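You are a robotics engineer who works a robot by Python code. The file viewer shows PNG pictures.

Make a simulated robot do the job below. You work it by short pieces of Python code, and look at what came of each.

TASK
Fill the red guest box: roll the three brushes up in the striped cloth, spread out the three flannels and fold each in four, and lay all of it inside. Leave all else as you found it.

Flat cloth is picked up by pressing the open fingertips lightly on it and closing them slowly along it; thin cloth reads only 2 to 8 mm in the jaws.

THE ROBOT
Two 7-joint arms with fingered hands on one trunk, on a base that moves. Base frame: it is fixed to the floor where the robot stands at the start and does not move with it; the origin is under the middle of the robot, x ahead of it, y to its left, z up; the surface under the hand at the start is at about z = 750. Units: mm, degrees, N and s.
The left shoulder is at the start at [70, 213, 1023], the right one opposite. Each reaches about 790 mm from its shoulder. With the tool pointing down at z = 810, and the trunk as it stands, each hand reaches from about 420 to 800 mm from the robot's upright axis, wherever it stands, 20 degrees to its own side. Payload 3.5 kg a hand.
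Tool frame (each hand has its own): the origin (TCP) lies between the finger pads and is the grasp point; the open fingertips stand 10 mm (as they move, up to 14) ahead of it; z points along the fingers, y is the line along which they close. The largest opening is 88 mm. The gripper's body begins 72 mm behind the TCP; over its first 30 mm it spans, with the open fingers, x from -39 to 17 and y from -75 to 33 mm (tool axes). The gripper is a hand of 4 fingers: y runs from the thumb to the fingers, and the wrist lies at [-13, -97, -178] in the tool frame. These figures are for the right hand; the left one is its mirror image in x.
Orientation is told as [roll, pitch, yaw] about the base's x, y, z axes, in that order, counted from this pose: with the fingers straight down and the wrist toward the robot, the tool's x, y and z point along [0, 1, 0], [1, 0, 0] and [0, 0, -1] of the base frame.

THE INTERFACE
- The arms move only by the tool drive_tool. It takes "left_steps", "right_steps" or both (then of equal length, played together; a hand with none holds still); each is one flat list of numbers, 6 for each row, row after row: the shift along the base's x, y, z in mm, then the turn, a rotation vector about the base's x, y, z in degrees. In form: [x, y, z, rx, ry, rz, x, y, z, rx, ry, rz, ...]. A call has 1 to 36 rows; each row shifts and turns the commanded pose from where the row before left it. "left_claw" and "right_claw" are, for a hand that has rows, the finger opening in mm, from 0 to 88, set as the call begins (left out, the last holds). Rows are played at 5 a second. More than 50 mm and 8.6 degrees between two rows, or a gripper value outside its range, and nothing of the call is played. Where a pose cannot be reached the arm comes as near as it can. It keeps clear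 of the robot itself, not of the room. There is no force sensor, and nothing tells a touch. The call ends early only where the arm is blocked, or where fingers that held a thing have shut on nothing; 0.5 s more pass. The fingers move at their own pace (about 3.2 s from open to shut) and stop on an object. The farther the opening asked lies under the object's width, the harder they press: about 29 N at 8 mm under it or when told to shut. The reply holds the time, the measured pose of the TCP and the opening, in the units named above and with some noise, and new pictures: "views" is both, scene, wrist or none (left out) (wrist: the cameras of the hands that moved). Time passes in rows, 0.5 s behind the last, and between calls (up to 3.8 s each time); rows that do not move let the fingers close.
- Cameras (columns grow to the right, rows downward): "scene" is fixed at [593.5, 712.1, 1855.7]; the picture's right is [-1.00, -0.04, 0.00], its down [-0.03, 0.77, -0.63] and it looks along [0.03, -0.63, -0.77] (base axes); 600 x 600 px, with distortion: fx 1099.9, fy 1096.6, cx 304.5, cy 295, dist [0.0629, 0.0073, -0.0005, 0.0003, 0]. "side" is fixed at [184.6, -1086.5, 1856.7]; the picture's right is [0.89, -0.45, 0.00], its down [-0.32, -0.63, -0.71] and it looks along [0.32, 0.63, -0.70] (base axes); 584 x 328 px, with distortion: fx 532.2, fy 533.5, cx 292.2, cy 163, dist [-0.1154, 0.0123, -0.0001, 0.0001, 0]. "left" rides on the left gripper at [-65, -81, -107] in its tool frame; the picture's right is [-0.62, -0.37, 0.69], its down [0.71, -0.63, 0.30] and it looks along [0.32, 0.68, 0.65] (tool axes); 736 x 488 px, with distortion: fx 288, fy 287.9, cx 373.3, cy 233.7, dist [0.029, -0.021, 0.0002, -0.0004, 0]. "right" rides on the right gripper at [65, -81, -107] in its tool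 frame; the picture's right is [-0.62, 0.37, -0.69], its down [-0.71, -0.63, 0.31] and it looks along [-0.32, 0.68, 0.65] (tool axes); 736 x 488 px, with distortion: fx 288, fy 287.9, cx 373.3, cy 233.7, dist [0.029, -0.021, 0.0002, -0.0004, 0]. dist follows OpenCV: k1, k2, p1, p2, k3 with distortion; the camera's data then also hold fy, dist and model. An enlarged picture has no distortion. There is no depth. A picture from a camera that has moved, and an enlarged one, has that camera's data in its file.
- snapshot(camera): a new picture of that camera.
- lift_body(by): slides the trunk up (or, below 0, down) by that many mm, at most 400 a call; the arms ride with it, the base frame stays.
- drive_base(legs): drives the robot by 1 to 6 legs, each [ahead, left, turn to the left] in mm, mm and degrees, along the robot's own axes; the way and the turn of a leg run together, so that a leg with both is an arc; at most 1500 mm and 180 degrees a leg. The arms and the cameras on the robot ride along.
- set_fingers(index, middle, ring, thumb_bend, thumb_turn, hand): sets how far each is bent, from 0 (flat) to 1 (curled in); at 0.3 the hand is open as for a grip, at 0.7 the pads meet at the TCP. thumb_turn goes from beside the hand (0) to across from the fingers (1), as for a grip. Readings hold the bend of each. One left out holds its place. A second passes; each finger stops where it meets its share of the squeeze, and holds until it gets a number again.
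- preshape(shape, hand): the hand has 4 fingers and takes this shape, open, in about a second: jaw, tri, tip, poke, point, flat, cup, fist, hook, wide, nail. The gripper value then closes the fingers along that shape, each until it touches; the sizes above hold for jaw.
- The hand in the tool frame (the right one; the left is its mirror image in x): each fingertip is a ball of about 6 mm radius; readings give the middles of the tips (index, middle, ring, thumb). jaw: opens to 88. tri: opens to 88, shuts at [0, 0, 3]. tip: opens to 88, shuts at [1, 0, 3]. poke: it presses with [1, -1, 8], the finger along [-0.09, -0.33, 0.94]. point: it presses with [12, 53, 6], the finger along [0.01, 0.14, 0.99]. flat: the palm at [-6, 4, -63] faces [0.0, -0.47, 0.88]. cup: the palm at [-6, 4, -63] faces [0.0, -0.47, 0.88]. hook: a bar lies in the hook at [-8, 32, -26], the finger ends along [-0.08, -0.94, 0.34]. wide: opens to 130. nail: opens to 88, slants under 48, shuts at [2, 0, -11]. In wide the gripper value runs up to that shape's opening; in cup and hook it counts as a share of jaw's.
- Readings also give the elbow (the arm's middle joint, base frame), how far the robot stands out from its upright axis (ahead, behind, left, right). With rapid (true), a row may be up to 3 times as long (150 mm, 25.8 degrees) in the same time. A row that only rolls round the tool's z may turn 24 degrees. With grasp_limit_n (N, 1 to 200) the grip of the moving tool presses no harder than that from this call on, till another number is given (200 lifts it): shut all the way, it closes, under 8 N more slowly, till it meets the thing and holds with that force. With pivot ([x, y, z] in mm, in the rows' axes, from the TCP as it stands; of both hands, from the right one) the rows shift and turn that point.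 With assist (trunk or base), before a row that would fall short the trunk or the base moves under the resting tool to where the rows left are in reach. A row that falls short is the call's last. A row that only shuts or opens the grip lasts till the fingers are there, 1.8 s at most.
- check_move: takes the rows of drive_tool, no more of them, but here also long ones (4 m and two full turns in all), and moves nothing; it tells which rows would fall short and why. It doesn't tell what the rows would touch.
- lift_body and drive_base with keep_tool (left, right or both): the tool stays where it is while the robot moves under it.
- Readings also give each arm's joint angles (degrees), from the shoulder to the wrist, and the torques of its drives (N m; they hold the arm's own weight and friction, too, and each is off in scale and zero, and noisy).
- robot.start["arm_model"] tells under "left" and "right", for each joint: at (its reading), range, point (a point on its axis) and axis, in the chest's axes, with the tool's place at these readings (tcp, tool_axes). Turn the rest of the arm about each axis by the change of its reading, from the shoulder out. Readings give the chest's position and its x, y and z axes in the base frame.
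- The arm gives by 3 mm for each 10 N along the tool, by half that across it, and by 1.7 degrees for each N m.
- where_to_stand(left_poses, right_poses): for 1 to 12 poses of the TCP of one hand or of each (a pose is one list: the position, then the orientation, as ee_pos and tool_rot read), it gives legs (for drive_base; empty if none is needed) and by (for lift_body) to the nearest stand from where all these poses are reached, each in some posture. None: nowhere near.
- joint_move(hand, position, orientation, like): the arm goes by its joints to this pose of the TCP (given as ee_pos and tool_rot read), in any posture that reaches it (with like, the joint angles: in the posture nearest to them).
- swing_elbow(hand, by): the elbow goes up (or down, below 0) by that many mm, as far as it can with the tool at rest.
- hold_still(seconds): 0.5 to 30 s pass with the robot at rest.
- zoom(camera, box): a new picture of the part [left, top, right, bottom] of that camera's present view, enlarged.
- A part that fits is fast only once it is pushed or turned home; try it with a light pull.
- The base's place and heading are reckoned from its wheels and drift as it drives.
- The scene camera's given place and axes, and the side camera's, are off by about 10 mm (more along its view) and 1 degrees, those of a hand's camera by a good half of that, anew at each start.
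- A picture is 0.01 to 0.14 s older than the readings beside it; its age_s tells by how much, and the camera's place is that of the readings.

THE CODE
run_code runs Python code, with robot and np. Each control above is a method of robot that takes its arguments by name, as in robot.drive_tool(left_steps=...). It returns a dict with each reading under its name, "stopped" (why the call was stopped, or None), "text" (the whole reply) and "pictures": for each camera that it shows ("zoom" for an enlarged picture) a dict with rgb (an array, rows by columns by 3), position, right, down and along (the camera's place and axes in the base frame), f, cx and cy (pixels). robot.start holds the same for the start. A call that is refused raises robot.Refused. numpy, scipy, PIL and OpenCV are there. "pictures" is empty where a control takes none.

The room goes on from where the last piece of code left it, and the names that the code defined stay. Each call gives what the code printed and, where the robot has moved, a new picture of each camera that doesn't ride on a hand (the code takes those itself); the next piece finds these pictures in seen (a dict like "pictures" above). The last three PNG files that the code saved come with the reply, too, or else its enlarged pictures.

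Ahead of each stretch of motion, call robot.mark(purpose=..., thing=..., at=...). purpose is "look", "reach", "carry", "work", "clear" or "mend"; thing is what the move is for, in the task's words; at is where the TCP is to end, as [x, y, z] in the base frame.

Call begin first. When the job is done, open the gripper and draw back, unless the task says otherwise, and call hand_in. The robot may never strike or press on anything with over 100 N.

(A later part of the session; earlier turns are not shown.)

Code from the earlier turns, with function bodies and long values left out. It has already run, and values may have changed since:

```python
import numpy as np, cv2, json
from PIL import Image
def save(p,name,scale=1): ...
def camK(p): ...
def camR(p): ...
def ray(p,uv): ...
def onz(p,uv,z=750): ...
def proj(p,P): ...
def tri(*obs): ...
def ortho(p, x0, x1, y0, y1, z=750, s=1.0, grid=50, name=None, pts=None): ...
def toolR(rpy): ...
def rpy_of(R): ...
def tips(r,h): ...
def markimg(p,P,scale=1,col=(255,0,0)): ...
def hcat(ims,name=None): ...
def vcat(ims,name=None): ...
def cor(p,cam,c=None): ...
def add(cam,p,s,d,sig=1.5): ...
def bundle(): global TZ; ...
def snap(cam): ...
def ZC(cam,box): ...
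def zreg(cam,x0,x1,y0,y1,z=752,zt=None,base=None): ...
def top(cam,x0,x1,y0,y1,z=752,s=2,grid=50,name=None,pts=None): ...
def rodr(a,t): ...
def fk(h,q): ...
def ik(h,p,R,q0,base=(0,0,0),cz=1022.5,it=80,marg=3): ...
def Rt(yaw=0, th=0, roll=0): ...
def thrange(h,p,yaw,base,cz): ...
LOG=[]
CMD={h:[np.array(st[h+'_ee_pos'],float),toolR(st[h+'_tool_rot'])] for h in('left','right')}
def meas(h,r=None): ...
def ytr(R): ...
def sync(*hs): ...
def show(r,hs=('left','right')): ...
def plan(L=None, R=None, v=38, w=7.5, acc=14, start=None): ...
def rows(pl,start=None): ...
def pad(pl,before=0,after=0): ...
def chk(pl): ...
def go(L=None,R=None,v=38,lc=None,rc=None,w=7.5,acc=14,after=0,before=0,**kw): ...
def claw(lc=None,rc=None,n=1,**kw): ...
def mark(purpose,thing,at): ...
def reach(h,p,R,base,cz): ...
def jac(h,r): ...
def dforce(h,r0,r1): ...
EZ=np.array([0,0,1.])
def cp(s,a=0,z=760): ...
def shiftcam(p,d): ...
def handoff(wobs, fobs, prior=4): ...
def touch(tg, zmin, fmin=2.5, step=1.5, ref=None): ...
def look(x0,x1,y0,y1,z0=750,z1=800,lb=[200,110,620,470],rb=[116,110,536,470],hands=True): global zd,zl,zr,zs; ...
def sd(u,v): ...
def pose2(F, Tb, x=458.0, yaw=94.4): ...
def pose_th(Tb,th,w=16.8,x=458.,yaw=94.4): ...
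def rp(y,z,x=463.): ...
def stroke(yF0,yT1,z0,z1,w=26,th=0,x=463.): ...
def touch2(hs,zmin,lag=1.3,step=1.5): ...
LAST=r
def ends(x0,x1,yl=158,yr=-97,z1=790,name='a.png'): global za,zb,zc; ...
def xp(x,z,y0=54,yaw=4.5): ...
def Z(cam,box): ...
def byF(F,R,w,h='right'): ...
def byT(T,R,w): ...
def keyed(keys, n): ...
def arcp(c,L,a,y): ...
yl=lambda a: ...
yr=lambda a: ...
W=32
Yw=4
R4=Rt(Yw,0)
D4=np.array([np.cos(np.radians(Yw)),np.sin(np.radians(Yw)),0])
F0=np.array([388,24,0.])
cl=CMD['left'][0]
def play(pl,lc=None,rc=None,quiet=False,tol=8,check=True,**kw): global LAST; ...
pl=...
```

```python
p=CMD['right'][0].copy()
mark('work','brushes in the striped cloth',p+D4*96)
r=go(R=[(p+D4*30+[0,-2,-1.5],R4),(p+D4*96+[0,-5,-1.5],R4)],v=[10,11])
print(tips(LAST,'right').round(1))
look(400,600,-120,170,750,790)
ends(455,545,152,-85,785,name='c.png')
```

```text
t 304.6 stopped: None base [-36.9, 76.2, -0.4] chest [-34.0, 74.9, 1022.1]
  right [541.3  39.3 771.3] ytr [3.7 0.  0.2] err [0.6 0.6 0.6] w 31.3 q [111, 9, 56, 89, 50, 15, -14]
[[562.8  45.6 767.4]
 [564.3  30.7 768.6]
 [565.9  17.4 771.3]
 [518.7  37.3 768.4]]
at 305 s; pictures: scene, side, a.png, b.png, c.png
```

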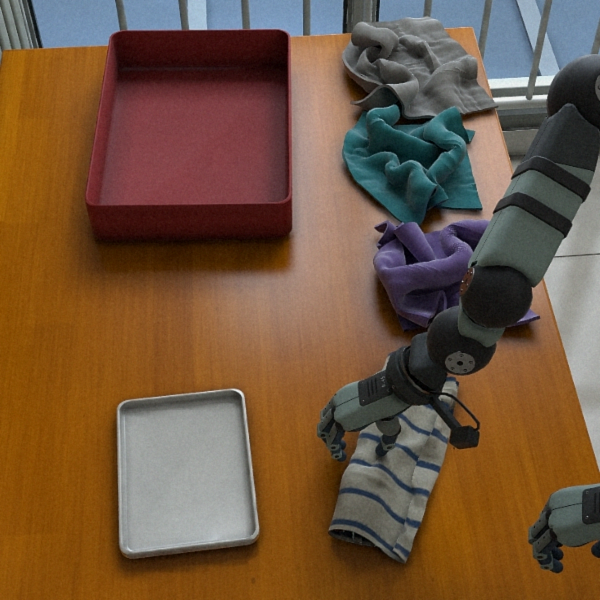

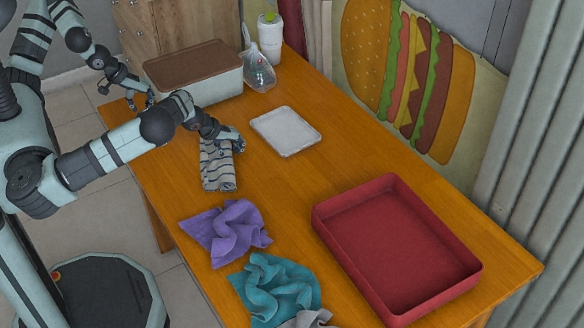

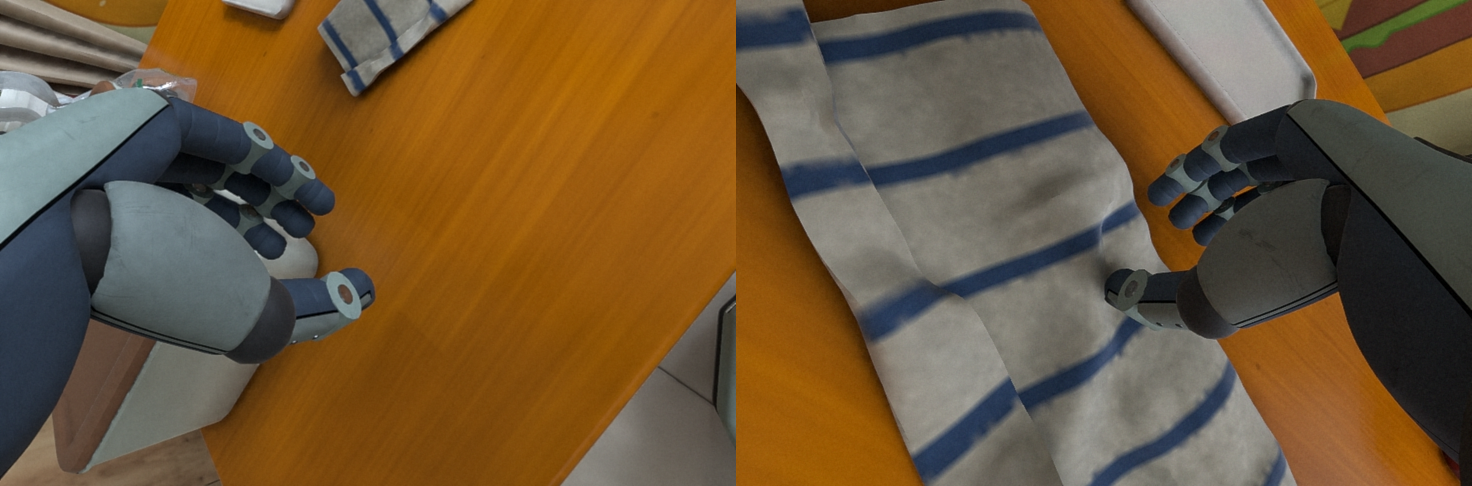

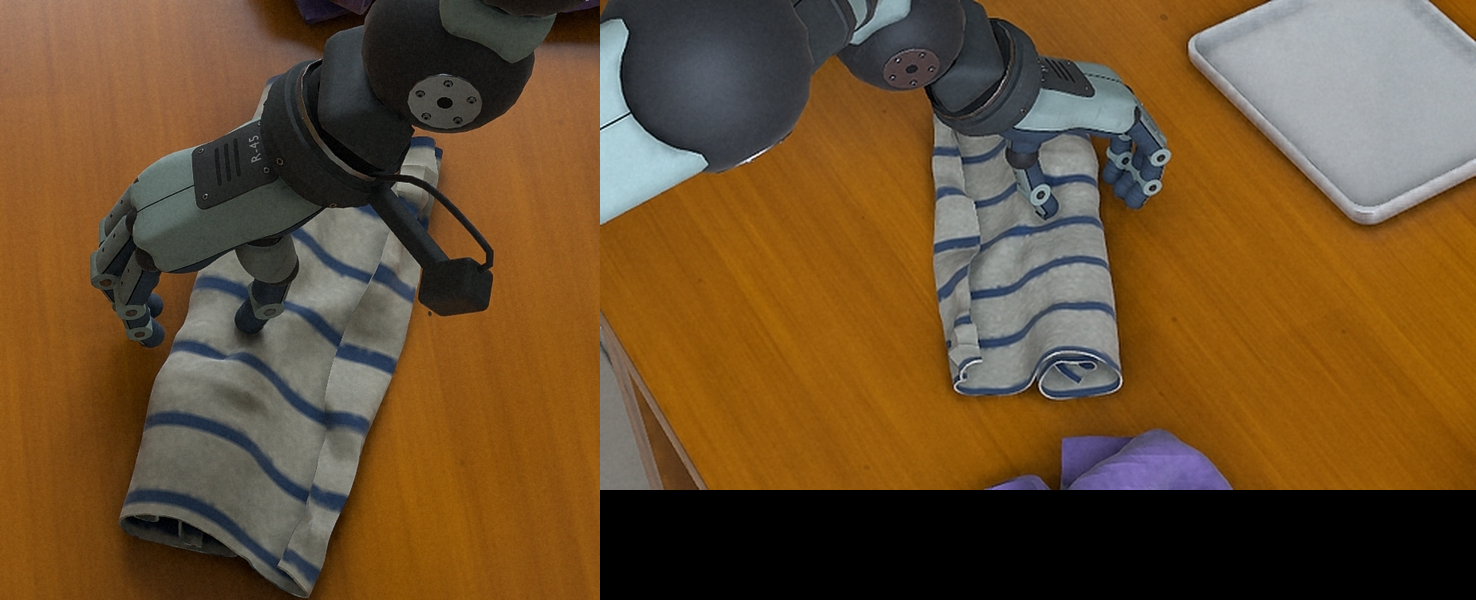

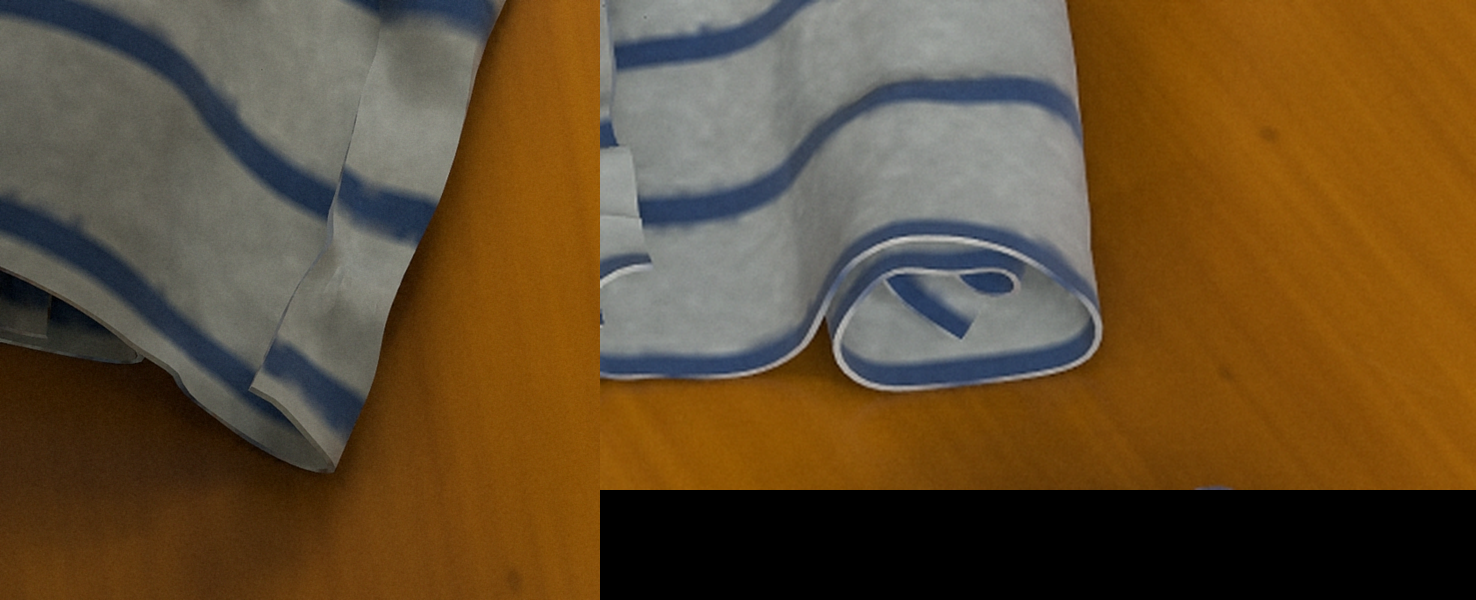

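```python
za=zreg('scene',520,590,120,165,750,780); zb=zreg('left',520,590,110,165,750,780)
def bright(p,g=.55): return Image.fromarray((255*(p['rgb']/255.)**g).astype(np.uint8))
hcat([bright(za),bright(zb)],'a.png')
top('scene',420,620,-110,190,z=760,s=3.5,grid=20,name='c.png')
```

```text
at 305 s; pictures: a.png, c.png
```

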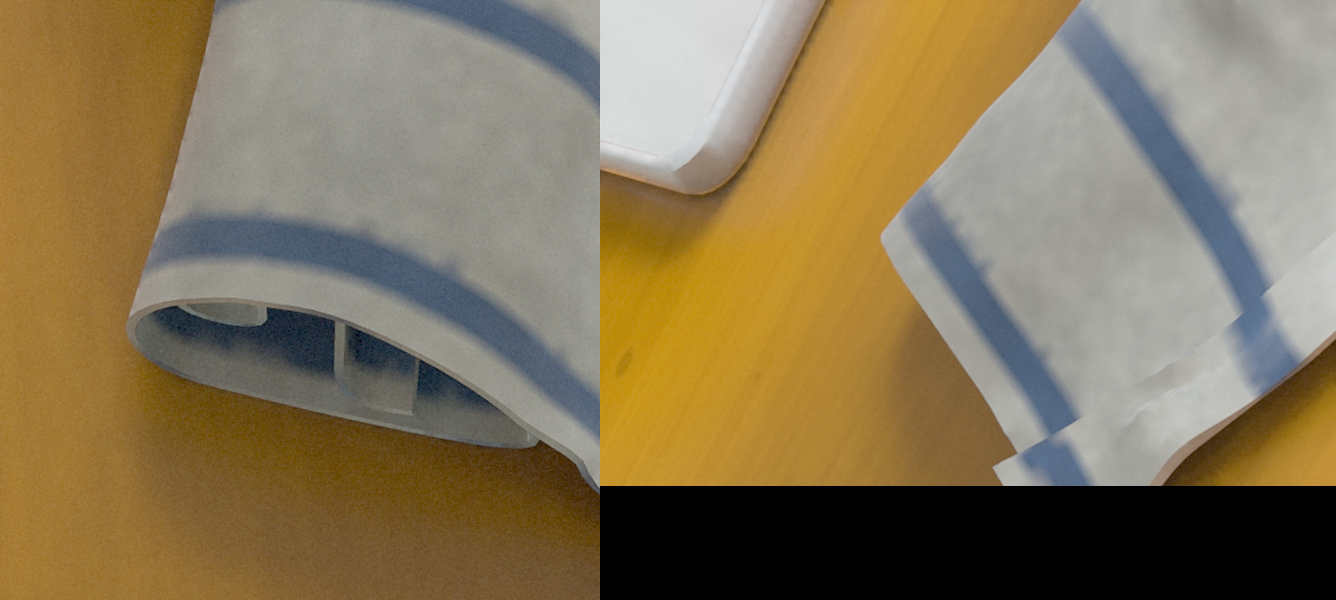

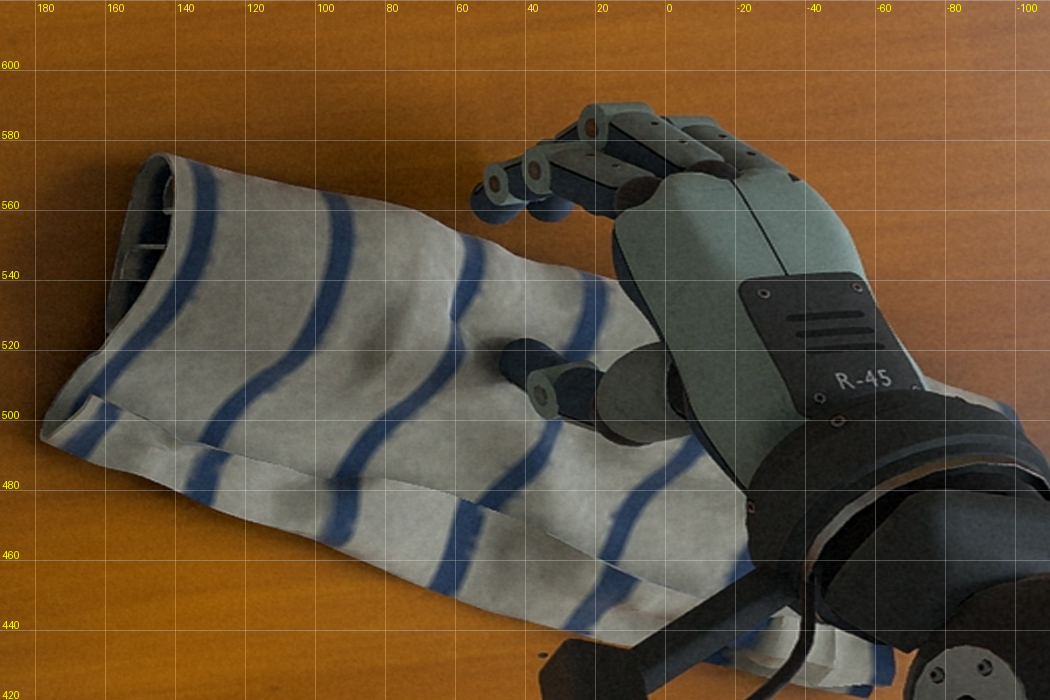

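```python
Rg=Rt(-17,0); pg=np.array([520.5,29,762.])
mark('reach','roll of brushes',pg)
p=CMD['right'][0].copy()
keys=[(0,p,R4),(2,p+[-1,0,15],Rt(1,0)),(5,pg+[3,2,27],Rt(-14,0)),(7,pg+[0,0,14],Rg),(9,pg,Rg)]
play({'right':keyed(keys,9)},rc=58)
touch2(['right'],754,lag=1.6)
print(tips(LAST,'right').round(1))
look(430,600,-120,190,750,790)
```

```text
t 306.9 stopped: None base [-36.9, 76.2, -0.4] chest [-33.8, 75.1, 1022.1]
  right [520.8  29.9 761.7] ytr [-17.2   0.1   0.2] err [ 0.3  0.9 -0.3] w 59.4 q [110, 2, 57, 88, 66, 16, 13]
{'right': (762.0, -0.3)}
{'right': (760.5, 0.3)}
{'right': (759.0, 1.4)}
{'right': (757.5, 2.4)}
[[555.7  23.6 755.6]
 [551.   10.7 756.7]
 [547.7  -3.6 760.3]
 [486.7  40.7 757.2]]
at 309 s; pictures: scene, side, a.png, b.png
```

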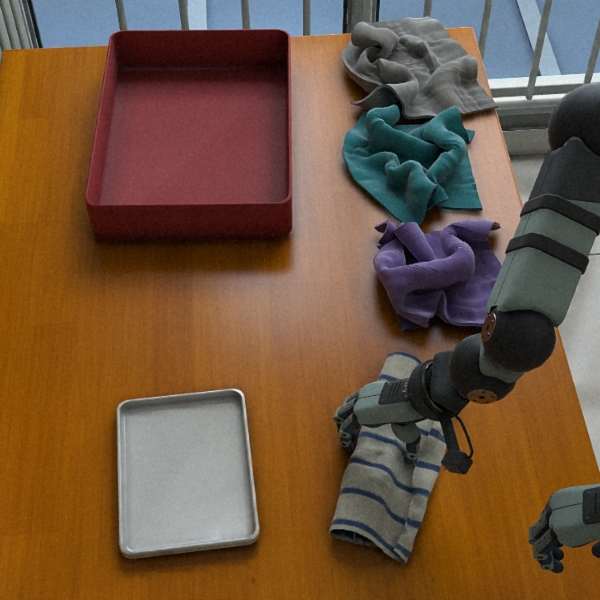

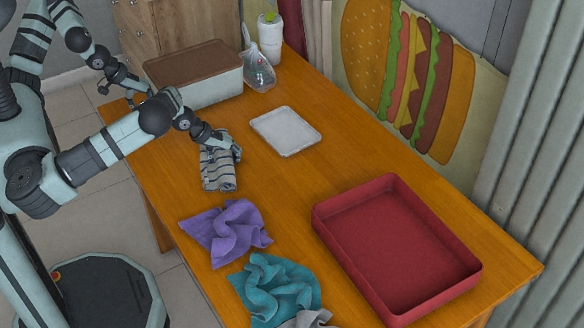

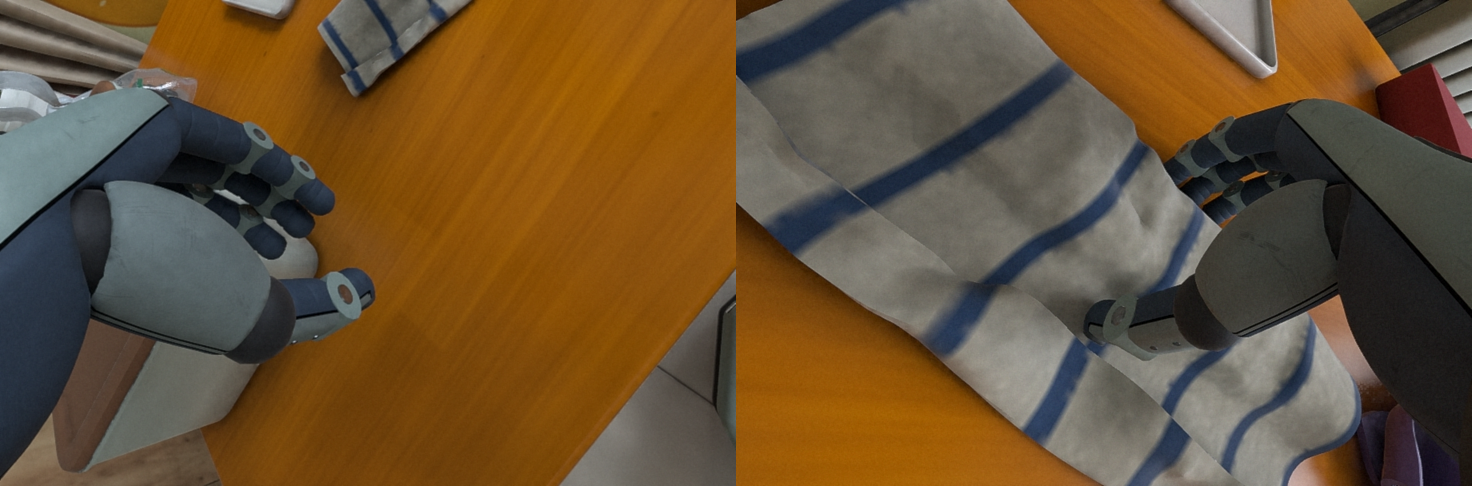

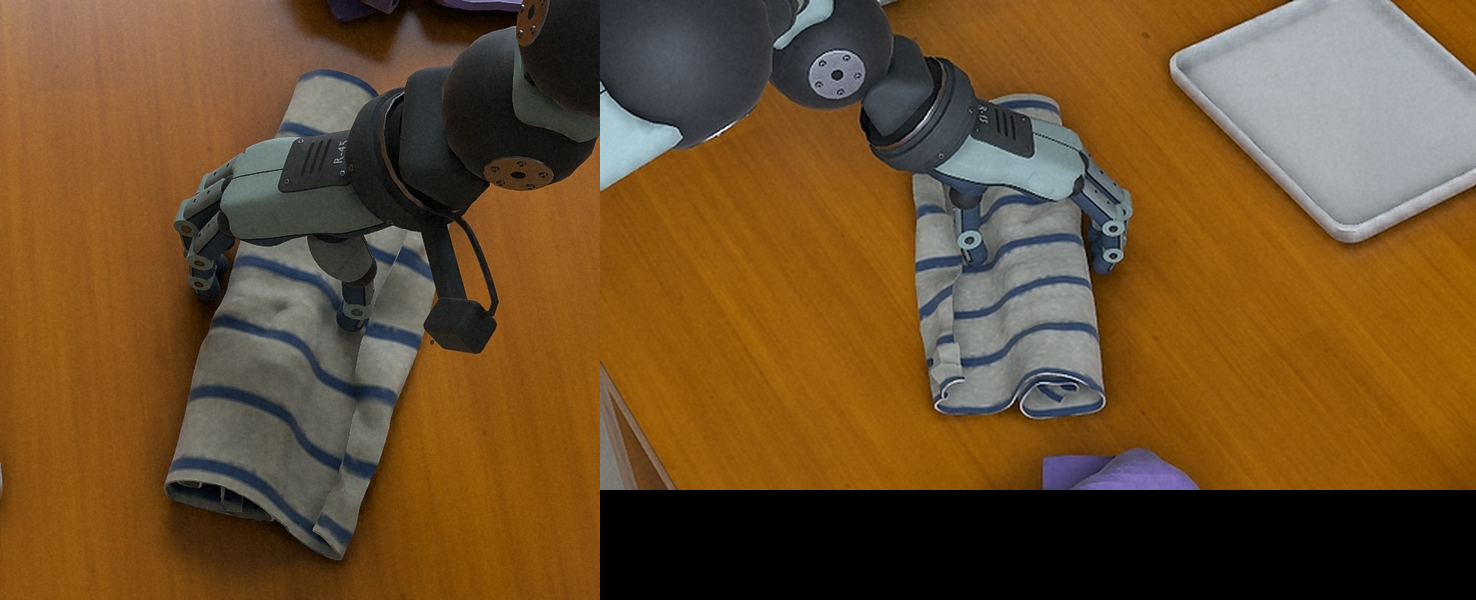

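```python
Dg=np.array([np.cos(np.radians(-17)),np.sin(np.radians(-17)),0])
p=CMD['right'][0].copy()
pl={'right':[(p-Dg*min(k*.7,3)+EZ*.8,Rg) for k in range(1,10)]}
play(pl,rc=0,grasp_limit_n=12)
print(tips(LAST,'right').round(1))
p=CMD['right'][0].copy()
mark('carry','roll of brushes',[845,-480,770])
go(R=[(p+EZ*12,Rg),(p+EZ*45,Rg)],v=[4,9])
print(tips(LAST,'right').round(1))
look(430,600,-120,190,750,810)
```

```text
t 311.1 stopped: None base [-36.9, 76.2, -0.4] chest [-34.4, 74.9, 1022.1]
  right [519.1  30.7 761. ] ytr [-17.2   0.    0.3] err [1.5 0.8 2.7] w 16.8 q [110, 2, 57, 88, 66, 16, 13]
[[533.6  32.8 756.9]
 [525.7  19.7 756.5]
 [517.5   5.5 759.7]
 [495.2  38.5 757.9]]
t 313.5 stopped: None base [-36.9, 76.2, -0.4] chest [-33.6, 75.0, 1023.2]
  right [517.7  30.8 803.1] ytr [-17.2   0.1   0.2] err [ 0.1  0.9 -0.2] w 1.4 q [114, 3, 61, 90, 70, 12, 12]
[[524.5  33.5 800.2]
 [514.8  21.5 799.1]
 [510.2   8.7 802.3]
 [504.9  37.2 800.3]]
at 314 s; pictures: scene, side, a.png, b.png
```

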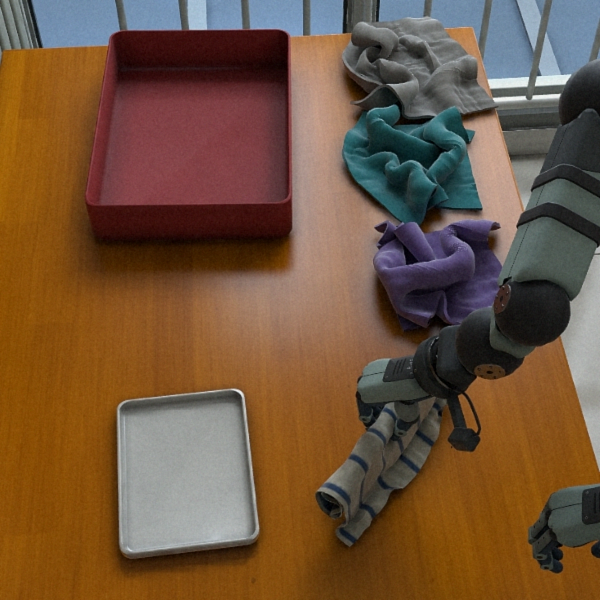

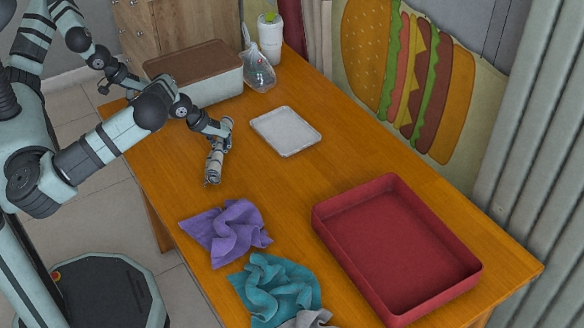

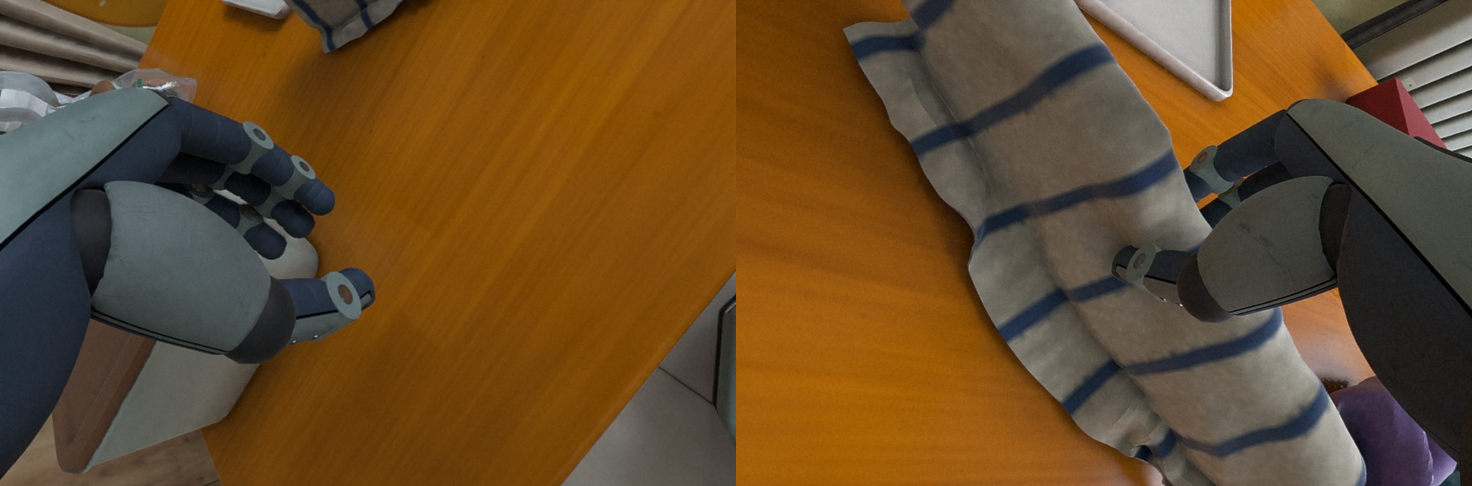

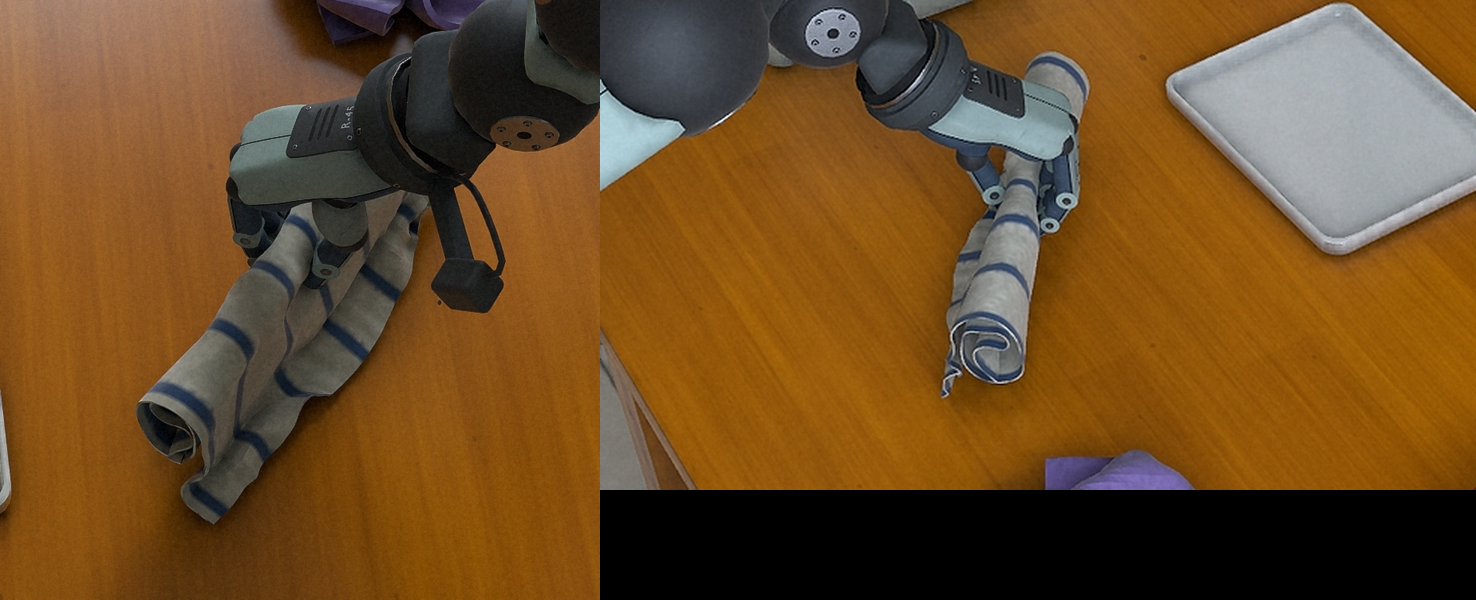

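```python
z1=zreg('scene',430,620,-100,170,760,830); z2=zreg('side',430,620,-100,170,760,830)
hcat([z1,Image.fromarray(z2['rgb']).resize((1168,int(z2['rgb'].shape[0]*2)),Image.LANCZOS)],'a.png')
z3=zreg('scene',545,615,110,160,755,825); z4=zreg('side',425,485,-85,-45,755,805)
hcat([bright(z3,.7),Image.fromarray(z4['rgb']).resize((876,490),Image.LANCZOS)],'b.png')
z5=snap('right'); z6=snap('left'); hcat([z6,z5],'c.png')
```

```text
at 314 s; pictures: a.png, b.png, c.png
```

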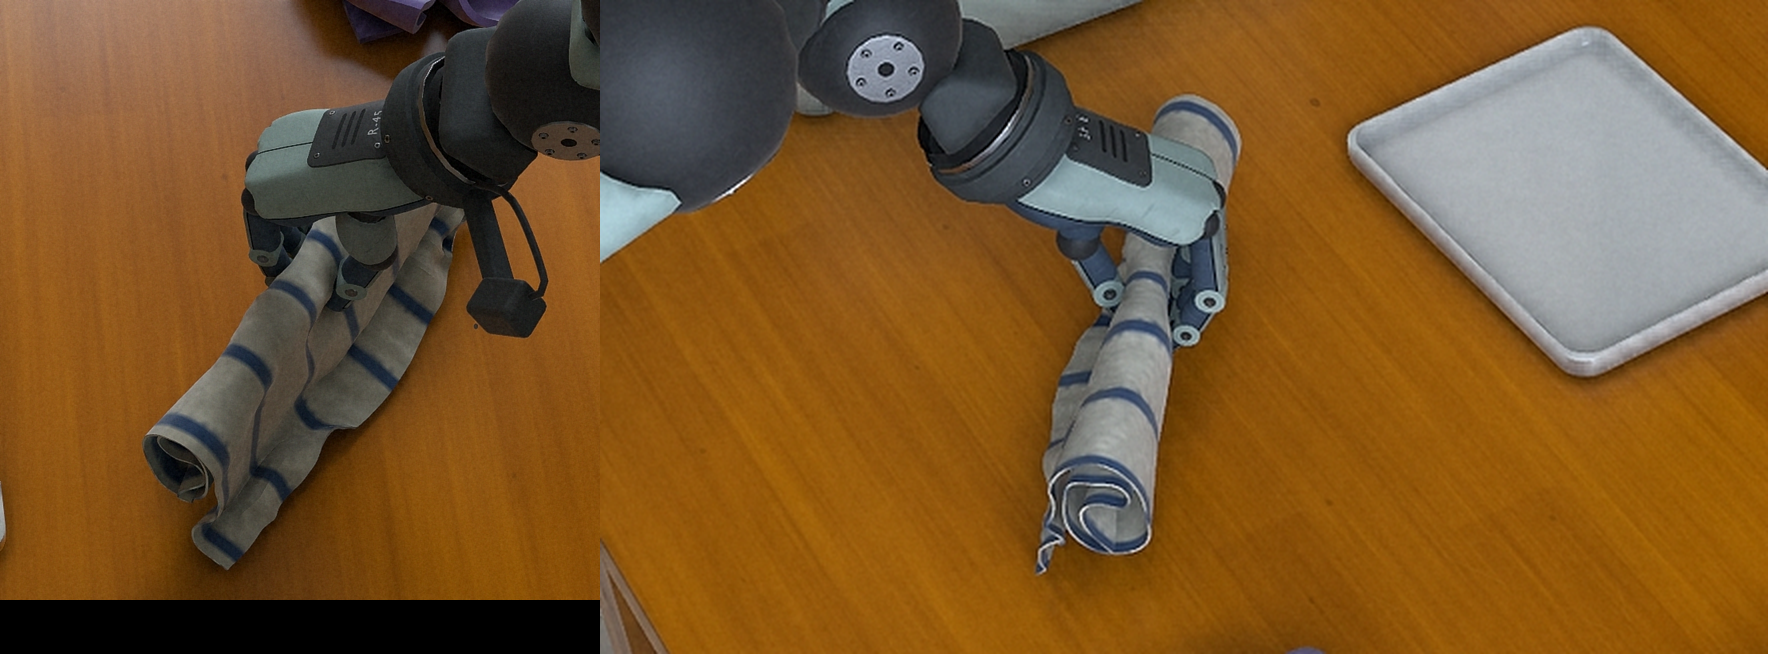

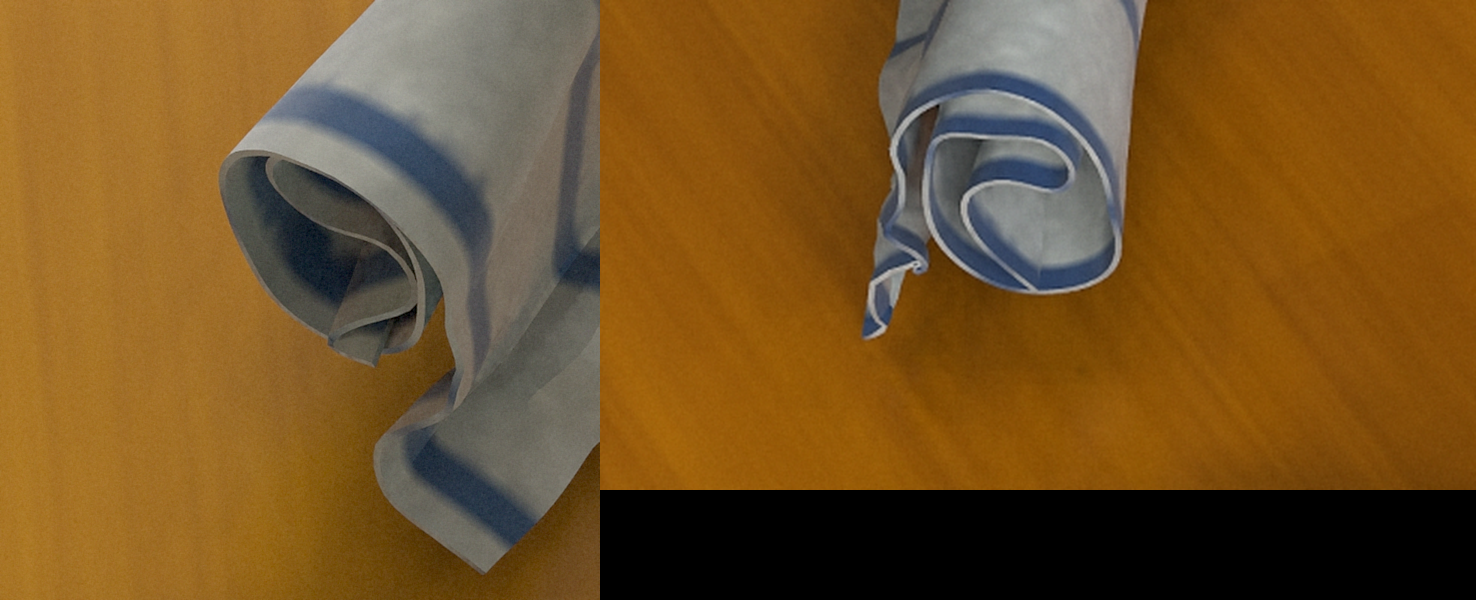

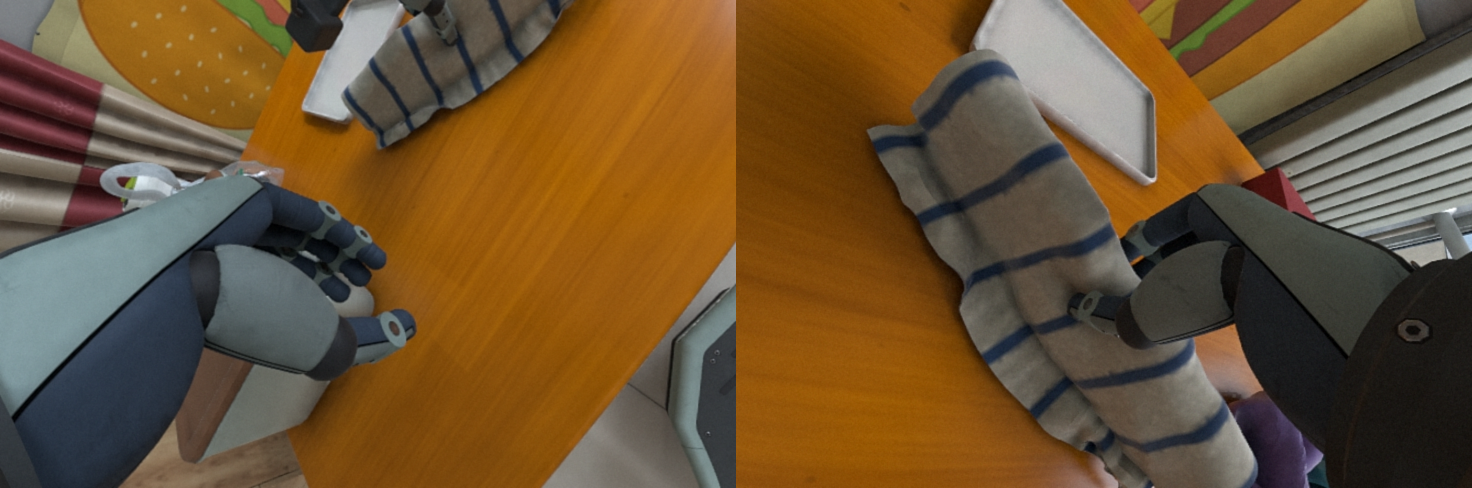

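```python
sdp=lambda u,v:((u-600)/2,v/2)
a=tri((z1,(178,440)),(z2,sdp(1190,96))); print('left rim top',a)
b=tri((z1,(238,352)),(z5,(1058-736,150))); print('stripe2 top',b)
c=tri((z1,(322,236)),(z2,sdp(1148,275))); print('stripe 4/5 top',c)
for zz in (790,800,810): print(zz,onz(z2,sdp(1100,462),zz))
print(tri((z1,(228,568)),(z5,(868-736,130))))
print(LAST['right_joint angles'],LAST['right joints allow a turn about the tool\'s z of'])
```

```text
left rim top (array([574.86528441, 133.72381551, 825.23342401]), [1.0, 1.0])
stripe2 top (array([550.30464575,  90.44846841, 830.86444276]), [2.0, 2.0])
stripe 4/5 top (array([511.56248773,  28.32299087, 826.09705385]), [0.3, 0.3])
790 [461.96105376 -33.30259439 790.        ]
800 [459.37751909 -43.16150824 800.        ]
810 [456.79398442 -53.02042208 810.        ]
(array([554.82247875, 156.43450341, 758.15282932]), [3.5, 3.5])
[114.1, 3.3, 60.6, 89.9, 69.9, 12.2, 12.4] [40.0, -160.0]
at 314 s; pictures: none, as the robot has not moved
```

```python
p=CMD['right'][0].copy()
Rlook=rodr([1,0,0],np.radians(20))@Rt(12,0)
go(R=[(p+[4,-15,45],Rt(-10,0)),([545,-110,890],Rlook)],v=[16,22],acc=8,w=5)
print(tips(LAST,'right').round(1))
e=np.array([550,-110+112,890+45]); 
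z3=zreg('scene',e[0]-28,e[0]+28,e[1]-22,e[1]+22,e[2]-25,e[2]+25); 
z4=zreg('side',510,580,-250,-200,820,880)
hcat([bright(z3,.55),Image.fromarray(z4['rgb']).resize((876,490),Image.LANCZOS)],'b.png')
```

```text
t 317.8 stopped: None base [-36.9, 76.2, -0.4] chest [-33.8, 73.8, 1022.5]
  right [ 545.3 -109.1  890.6] ytr [11.  -4.  19.8] err [0.3 0.9 0.6] w 0.0 q [121, 50, 60, 98, 38, -6, -41]
[[ 550.2 -102.7  888.7]
 [ 547.9 -117.9  882.8]
 [ 551.2 -130.4  883.7]
 [ 532.3 -109.3  887.7]]
at 318 s; pictures: scene, side, b.png
```

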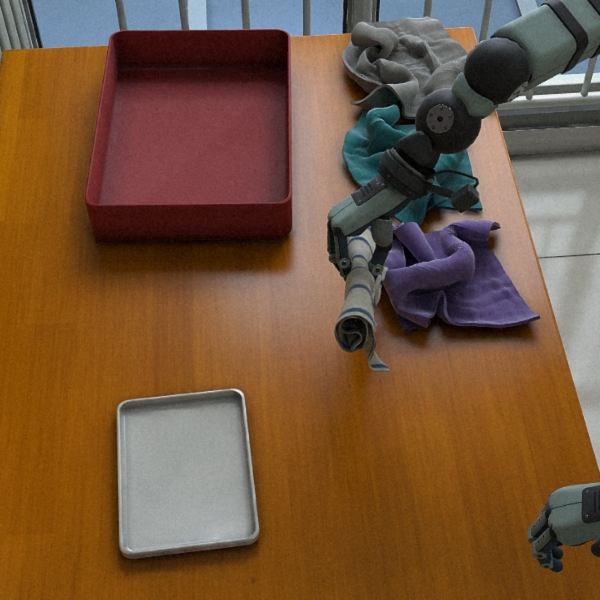

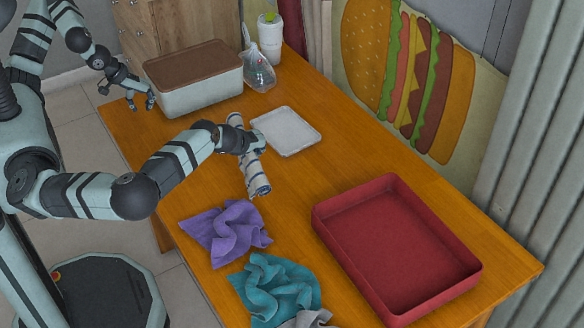

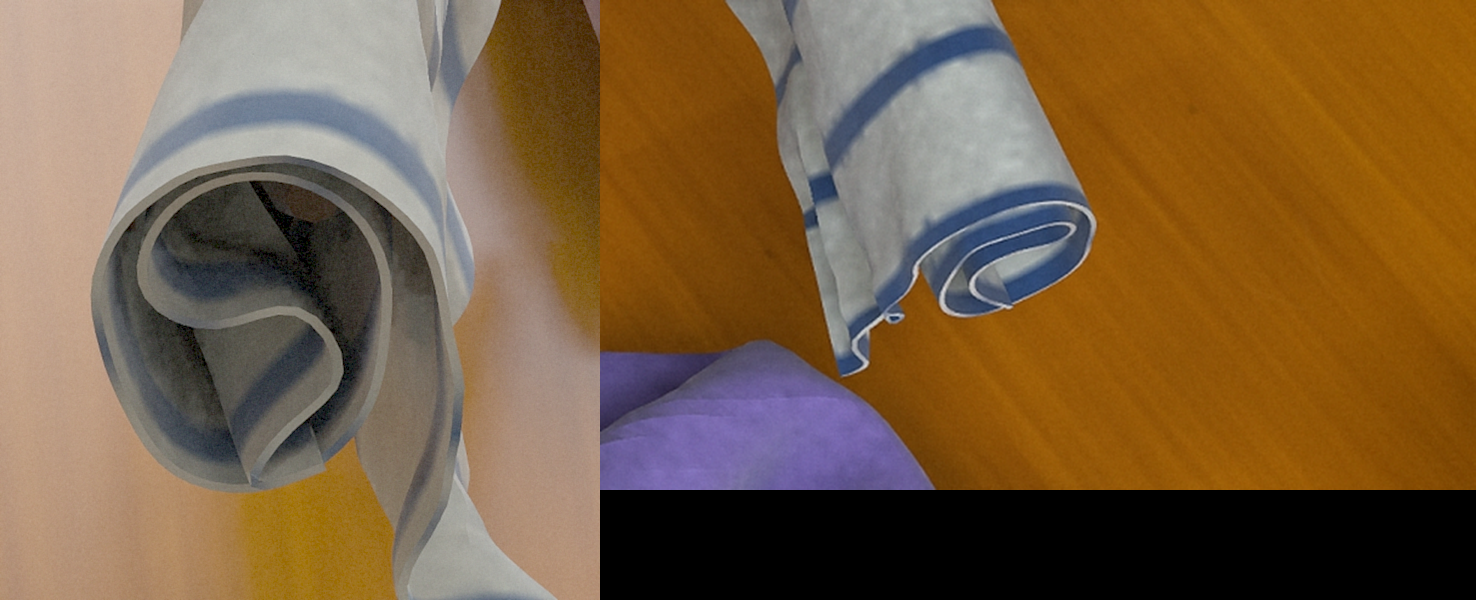

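```python
for b in ([105,-190,0],[90,-200,0],[80,-220,0],[60,-250,0]):
    print(b,[reach('right',np.array(p_),Rt(16,th),b,1022)[0] for p_,th in(([866,-478,830],-12),([866,-478,803],-12),([830,-478,766],-12),([866,-478,803],-20),([830,-478,766],-5))])
print(robot.where_to_stand(right_poses=[[866,-478,803,0,-12,16],[830,-478,766,0,-10,16]])['text'])
print(LAST['stands out'])
```

```text
[105, -190, 0] [0.0, 0.1, 0.0, 0.1, 0.3]
[90, -200, 0] [3.1, 6.2, 0.1, 0.1, 0.1]
[80, -220, 0] [10.9, 13.2, 0.0, 0.2, 0.3]
[60, -250, 0] [24.8, 27.1, 0.2, 13.6, 13.8]
legs: [[300.0, -150.0, 0.0]]
by: 0.0
[620.0, 260.0, 460.0, 500.0]
at 318 s; pictures: scene, side
```

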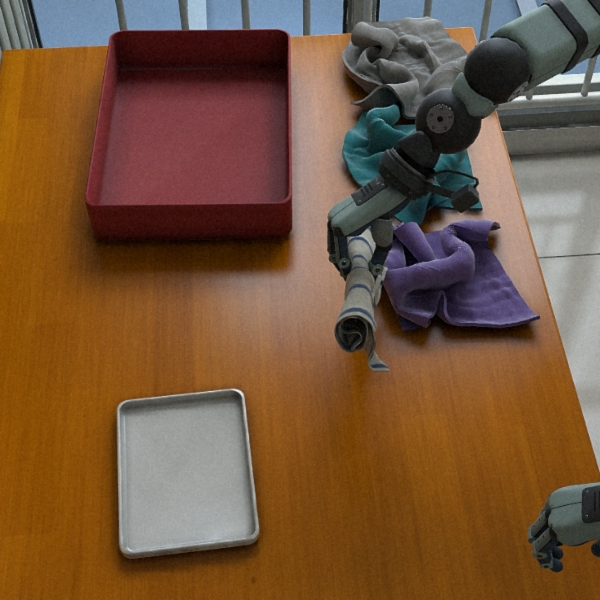

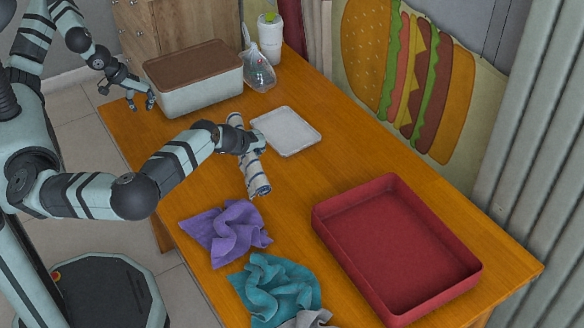

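```python
mark('carry','roll of brushes',[830,-478,766])
Rb=Rt(16,-6)
go(R=[([640,-205,905],Rb)],v=24,acc=8,w=5)
r=robot.drive_base(legs=[[144,-265,0.4]]); LAST=r; print(r['stopped']); sync(); show(r,['left','right'])
z1=zreg('scene',620,920,-680,-280,750,920); z2=zreg('side',620,920,-680,-280,750,920)
hcat([z1,Image.fromarray(z2['rgb']).resize((1168,int(z2['rgb'].shape[0]*2)),Image.LANCZOS)],'a.png')
```

```text
t 320.6 stopped: None base [-36.9, 76.2, -0.4] chest [-33.4, 73.7, 1022.3]
  right [ 640.1 -204.3  904.8] ytr [15.7 -5.9  0.1] err [ 0.1  0.7 -0.2] w 0.0 q [120, 37, 53, 67, 38, -15, -64]
None
t 323.4 stopped: None base [105.4, -185.3, -0.1] chest [108.2, -186.1, 1022.2]
  left [483.5 -39.  885.4] ytr [-8.7  5.   0.1] err [0. 0. 0.] w 24.9 q [138, 42, 69, 144, 70, 2, 2]
  right [ 784.3 -458.6  904.6] ytr [16.2 -6.   0.1] err [0. 0. 0.] w 0.0 q [120, 37, 53, 67, 38, -15, -64]
at 324 s; pictures: scene, side, a.png
```

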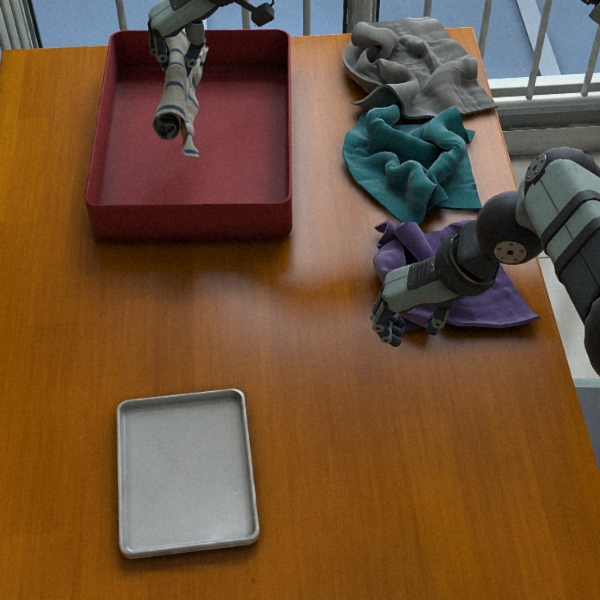

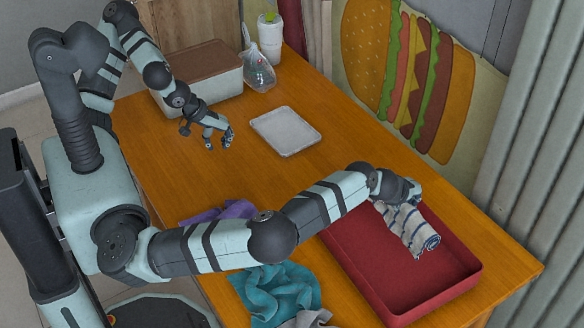

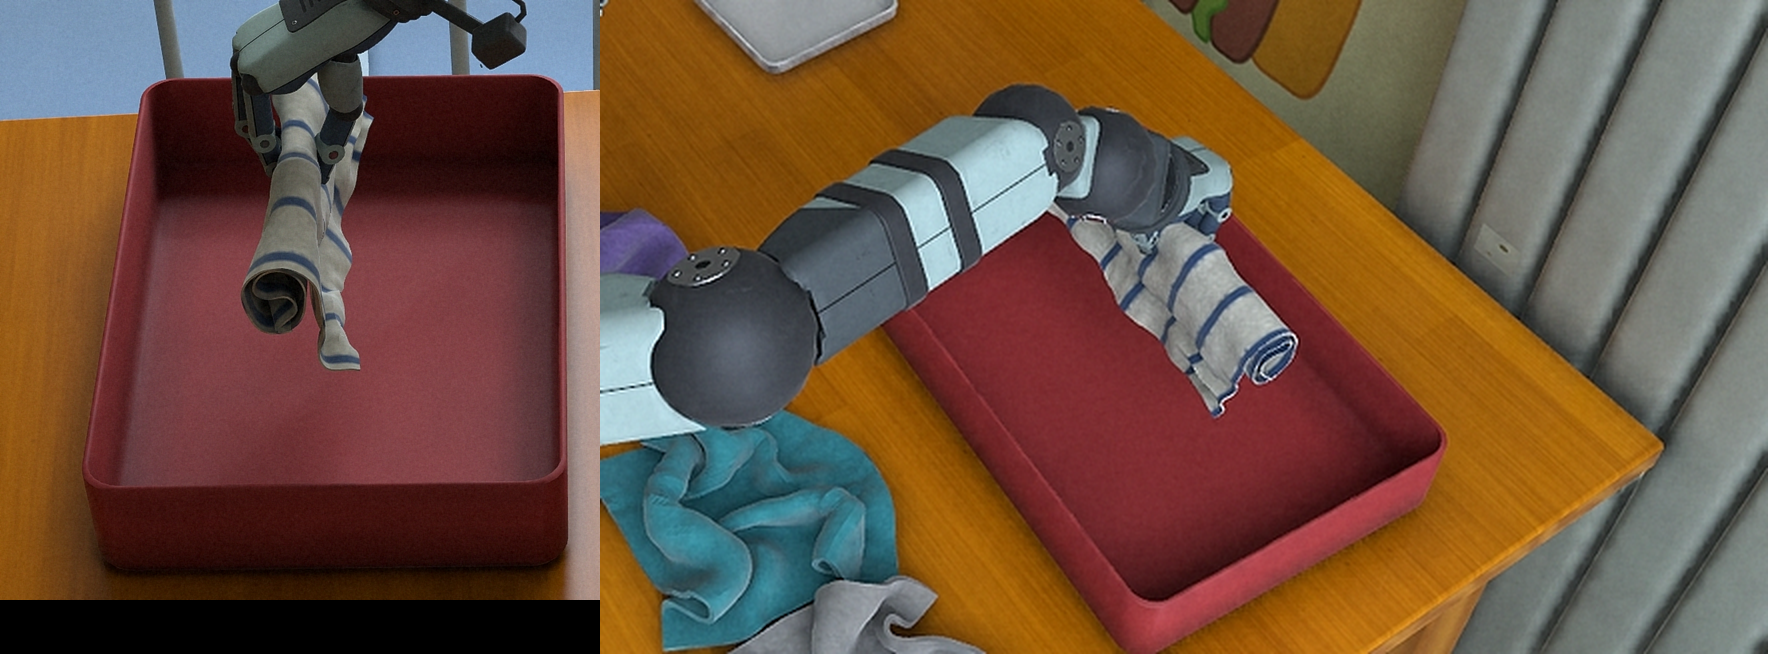

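```python
def tipcheck(h,name='b.png',m=28):
    T=tips(LAST,h); c=T.mean(0); ims=[]
    for cam in('scene','side'):
        z=zreg(cam,c[0]-m-10,c[0]+m+10,c[1]-m,c[1]+m,c[2]-15,c[2]+35); ims.append(markimg(z,T,1 if cam=='scene' else 1.8))
    hcat(ims,name)
tipcheck('left','b.png'); tipcheck('right','c.png')
print('left end centre',[onz(z1,(274,300),zz).round() for zz in (900,908,916)])
print('right end centre',[onz(z2,sdp(1272,358),zz).round() for zz in (895,905,915)])
print('tail corner R',tri((z1,(373,118)),(z2,sdp(1215,415))))
print('tail corner L',[onz(z1,(360,368),zz).round() for zz in (850,860,870)])
```

```text
left end centre [array([ 788., -353.,  900.]), array([ 787., -344.,  908.]), array([ 785., -335.,  916.])]
right end centre [array([ 794., -584.,  895.]), array([ 787., -589.,  905.]), array([ 781., -594.,  915.])]
tail corner R (array([ 756.48780288, -579.97116365,  847.52856048]), [1.6, 1.6])
tail corner L [array([ 745., -353.,  850.]), array([ 743., -342.,  860.]), array([ 742., -332.,  870.])]
at 324 s; pictures: b.png, c.png
```

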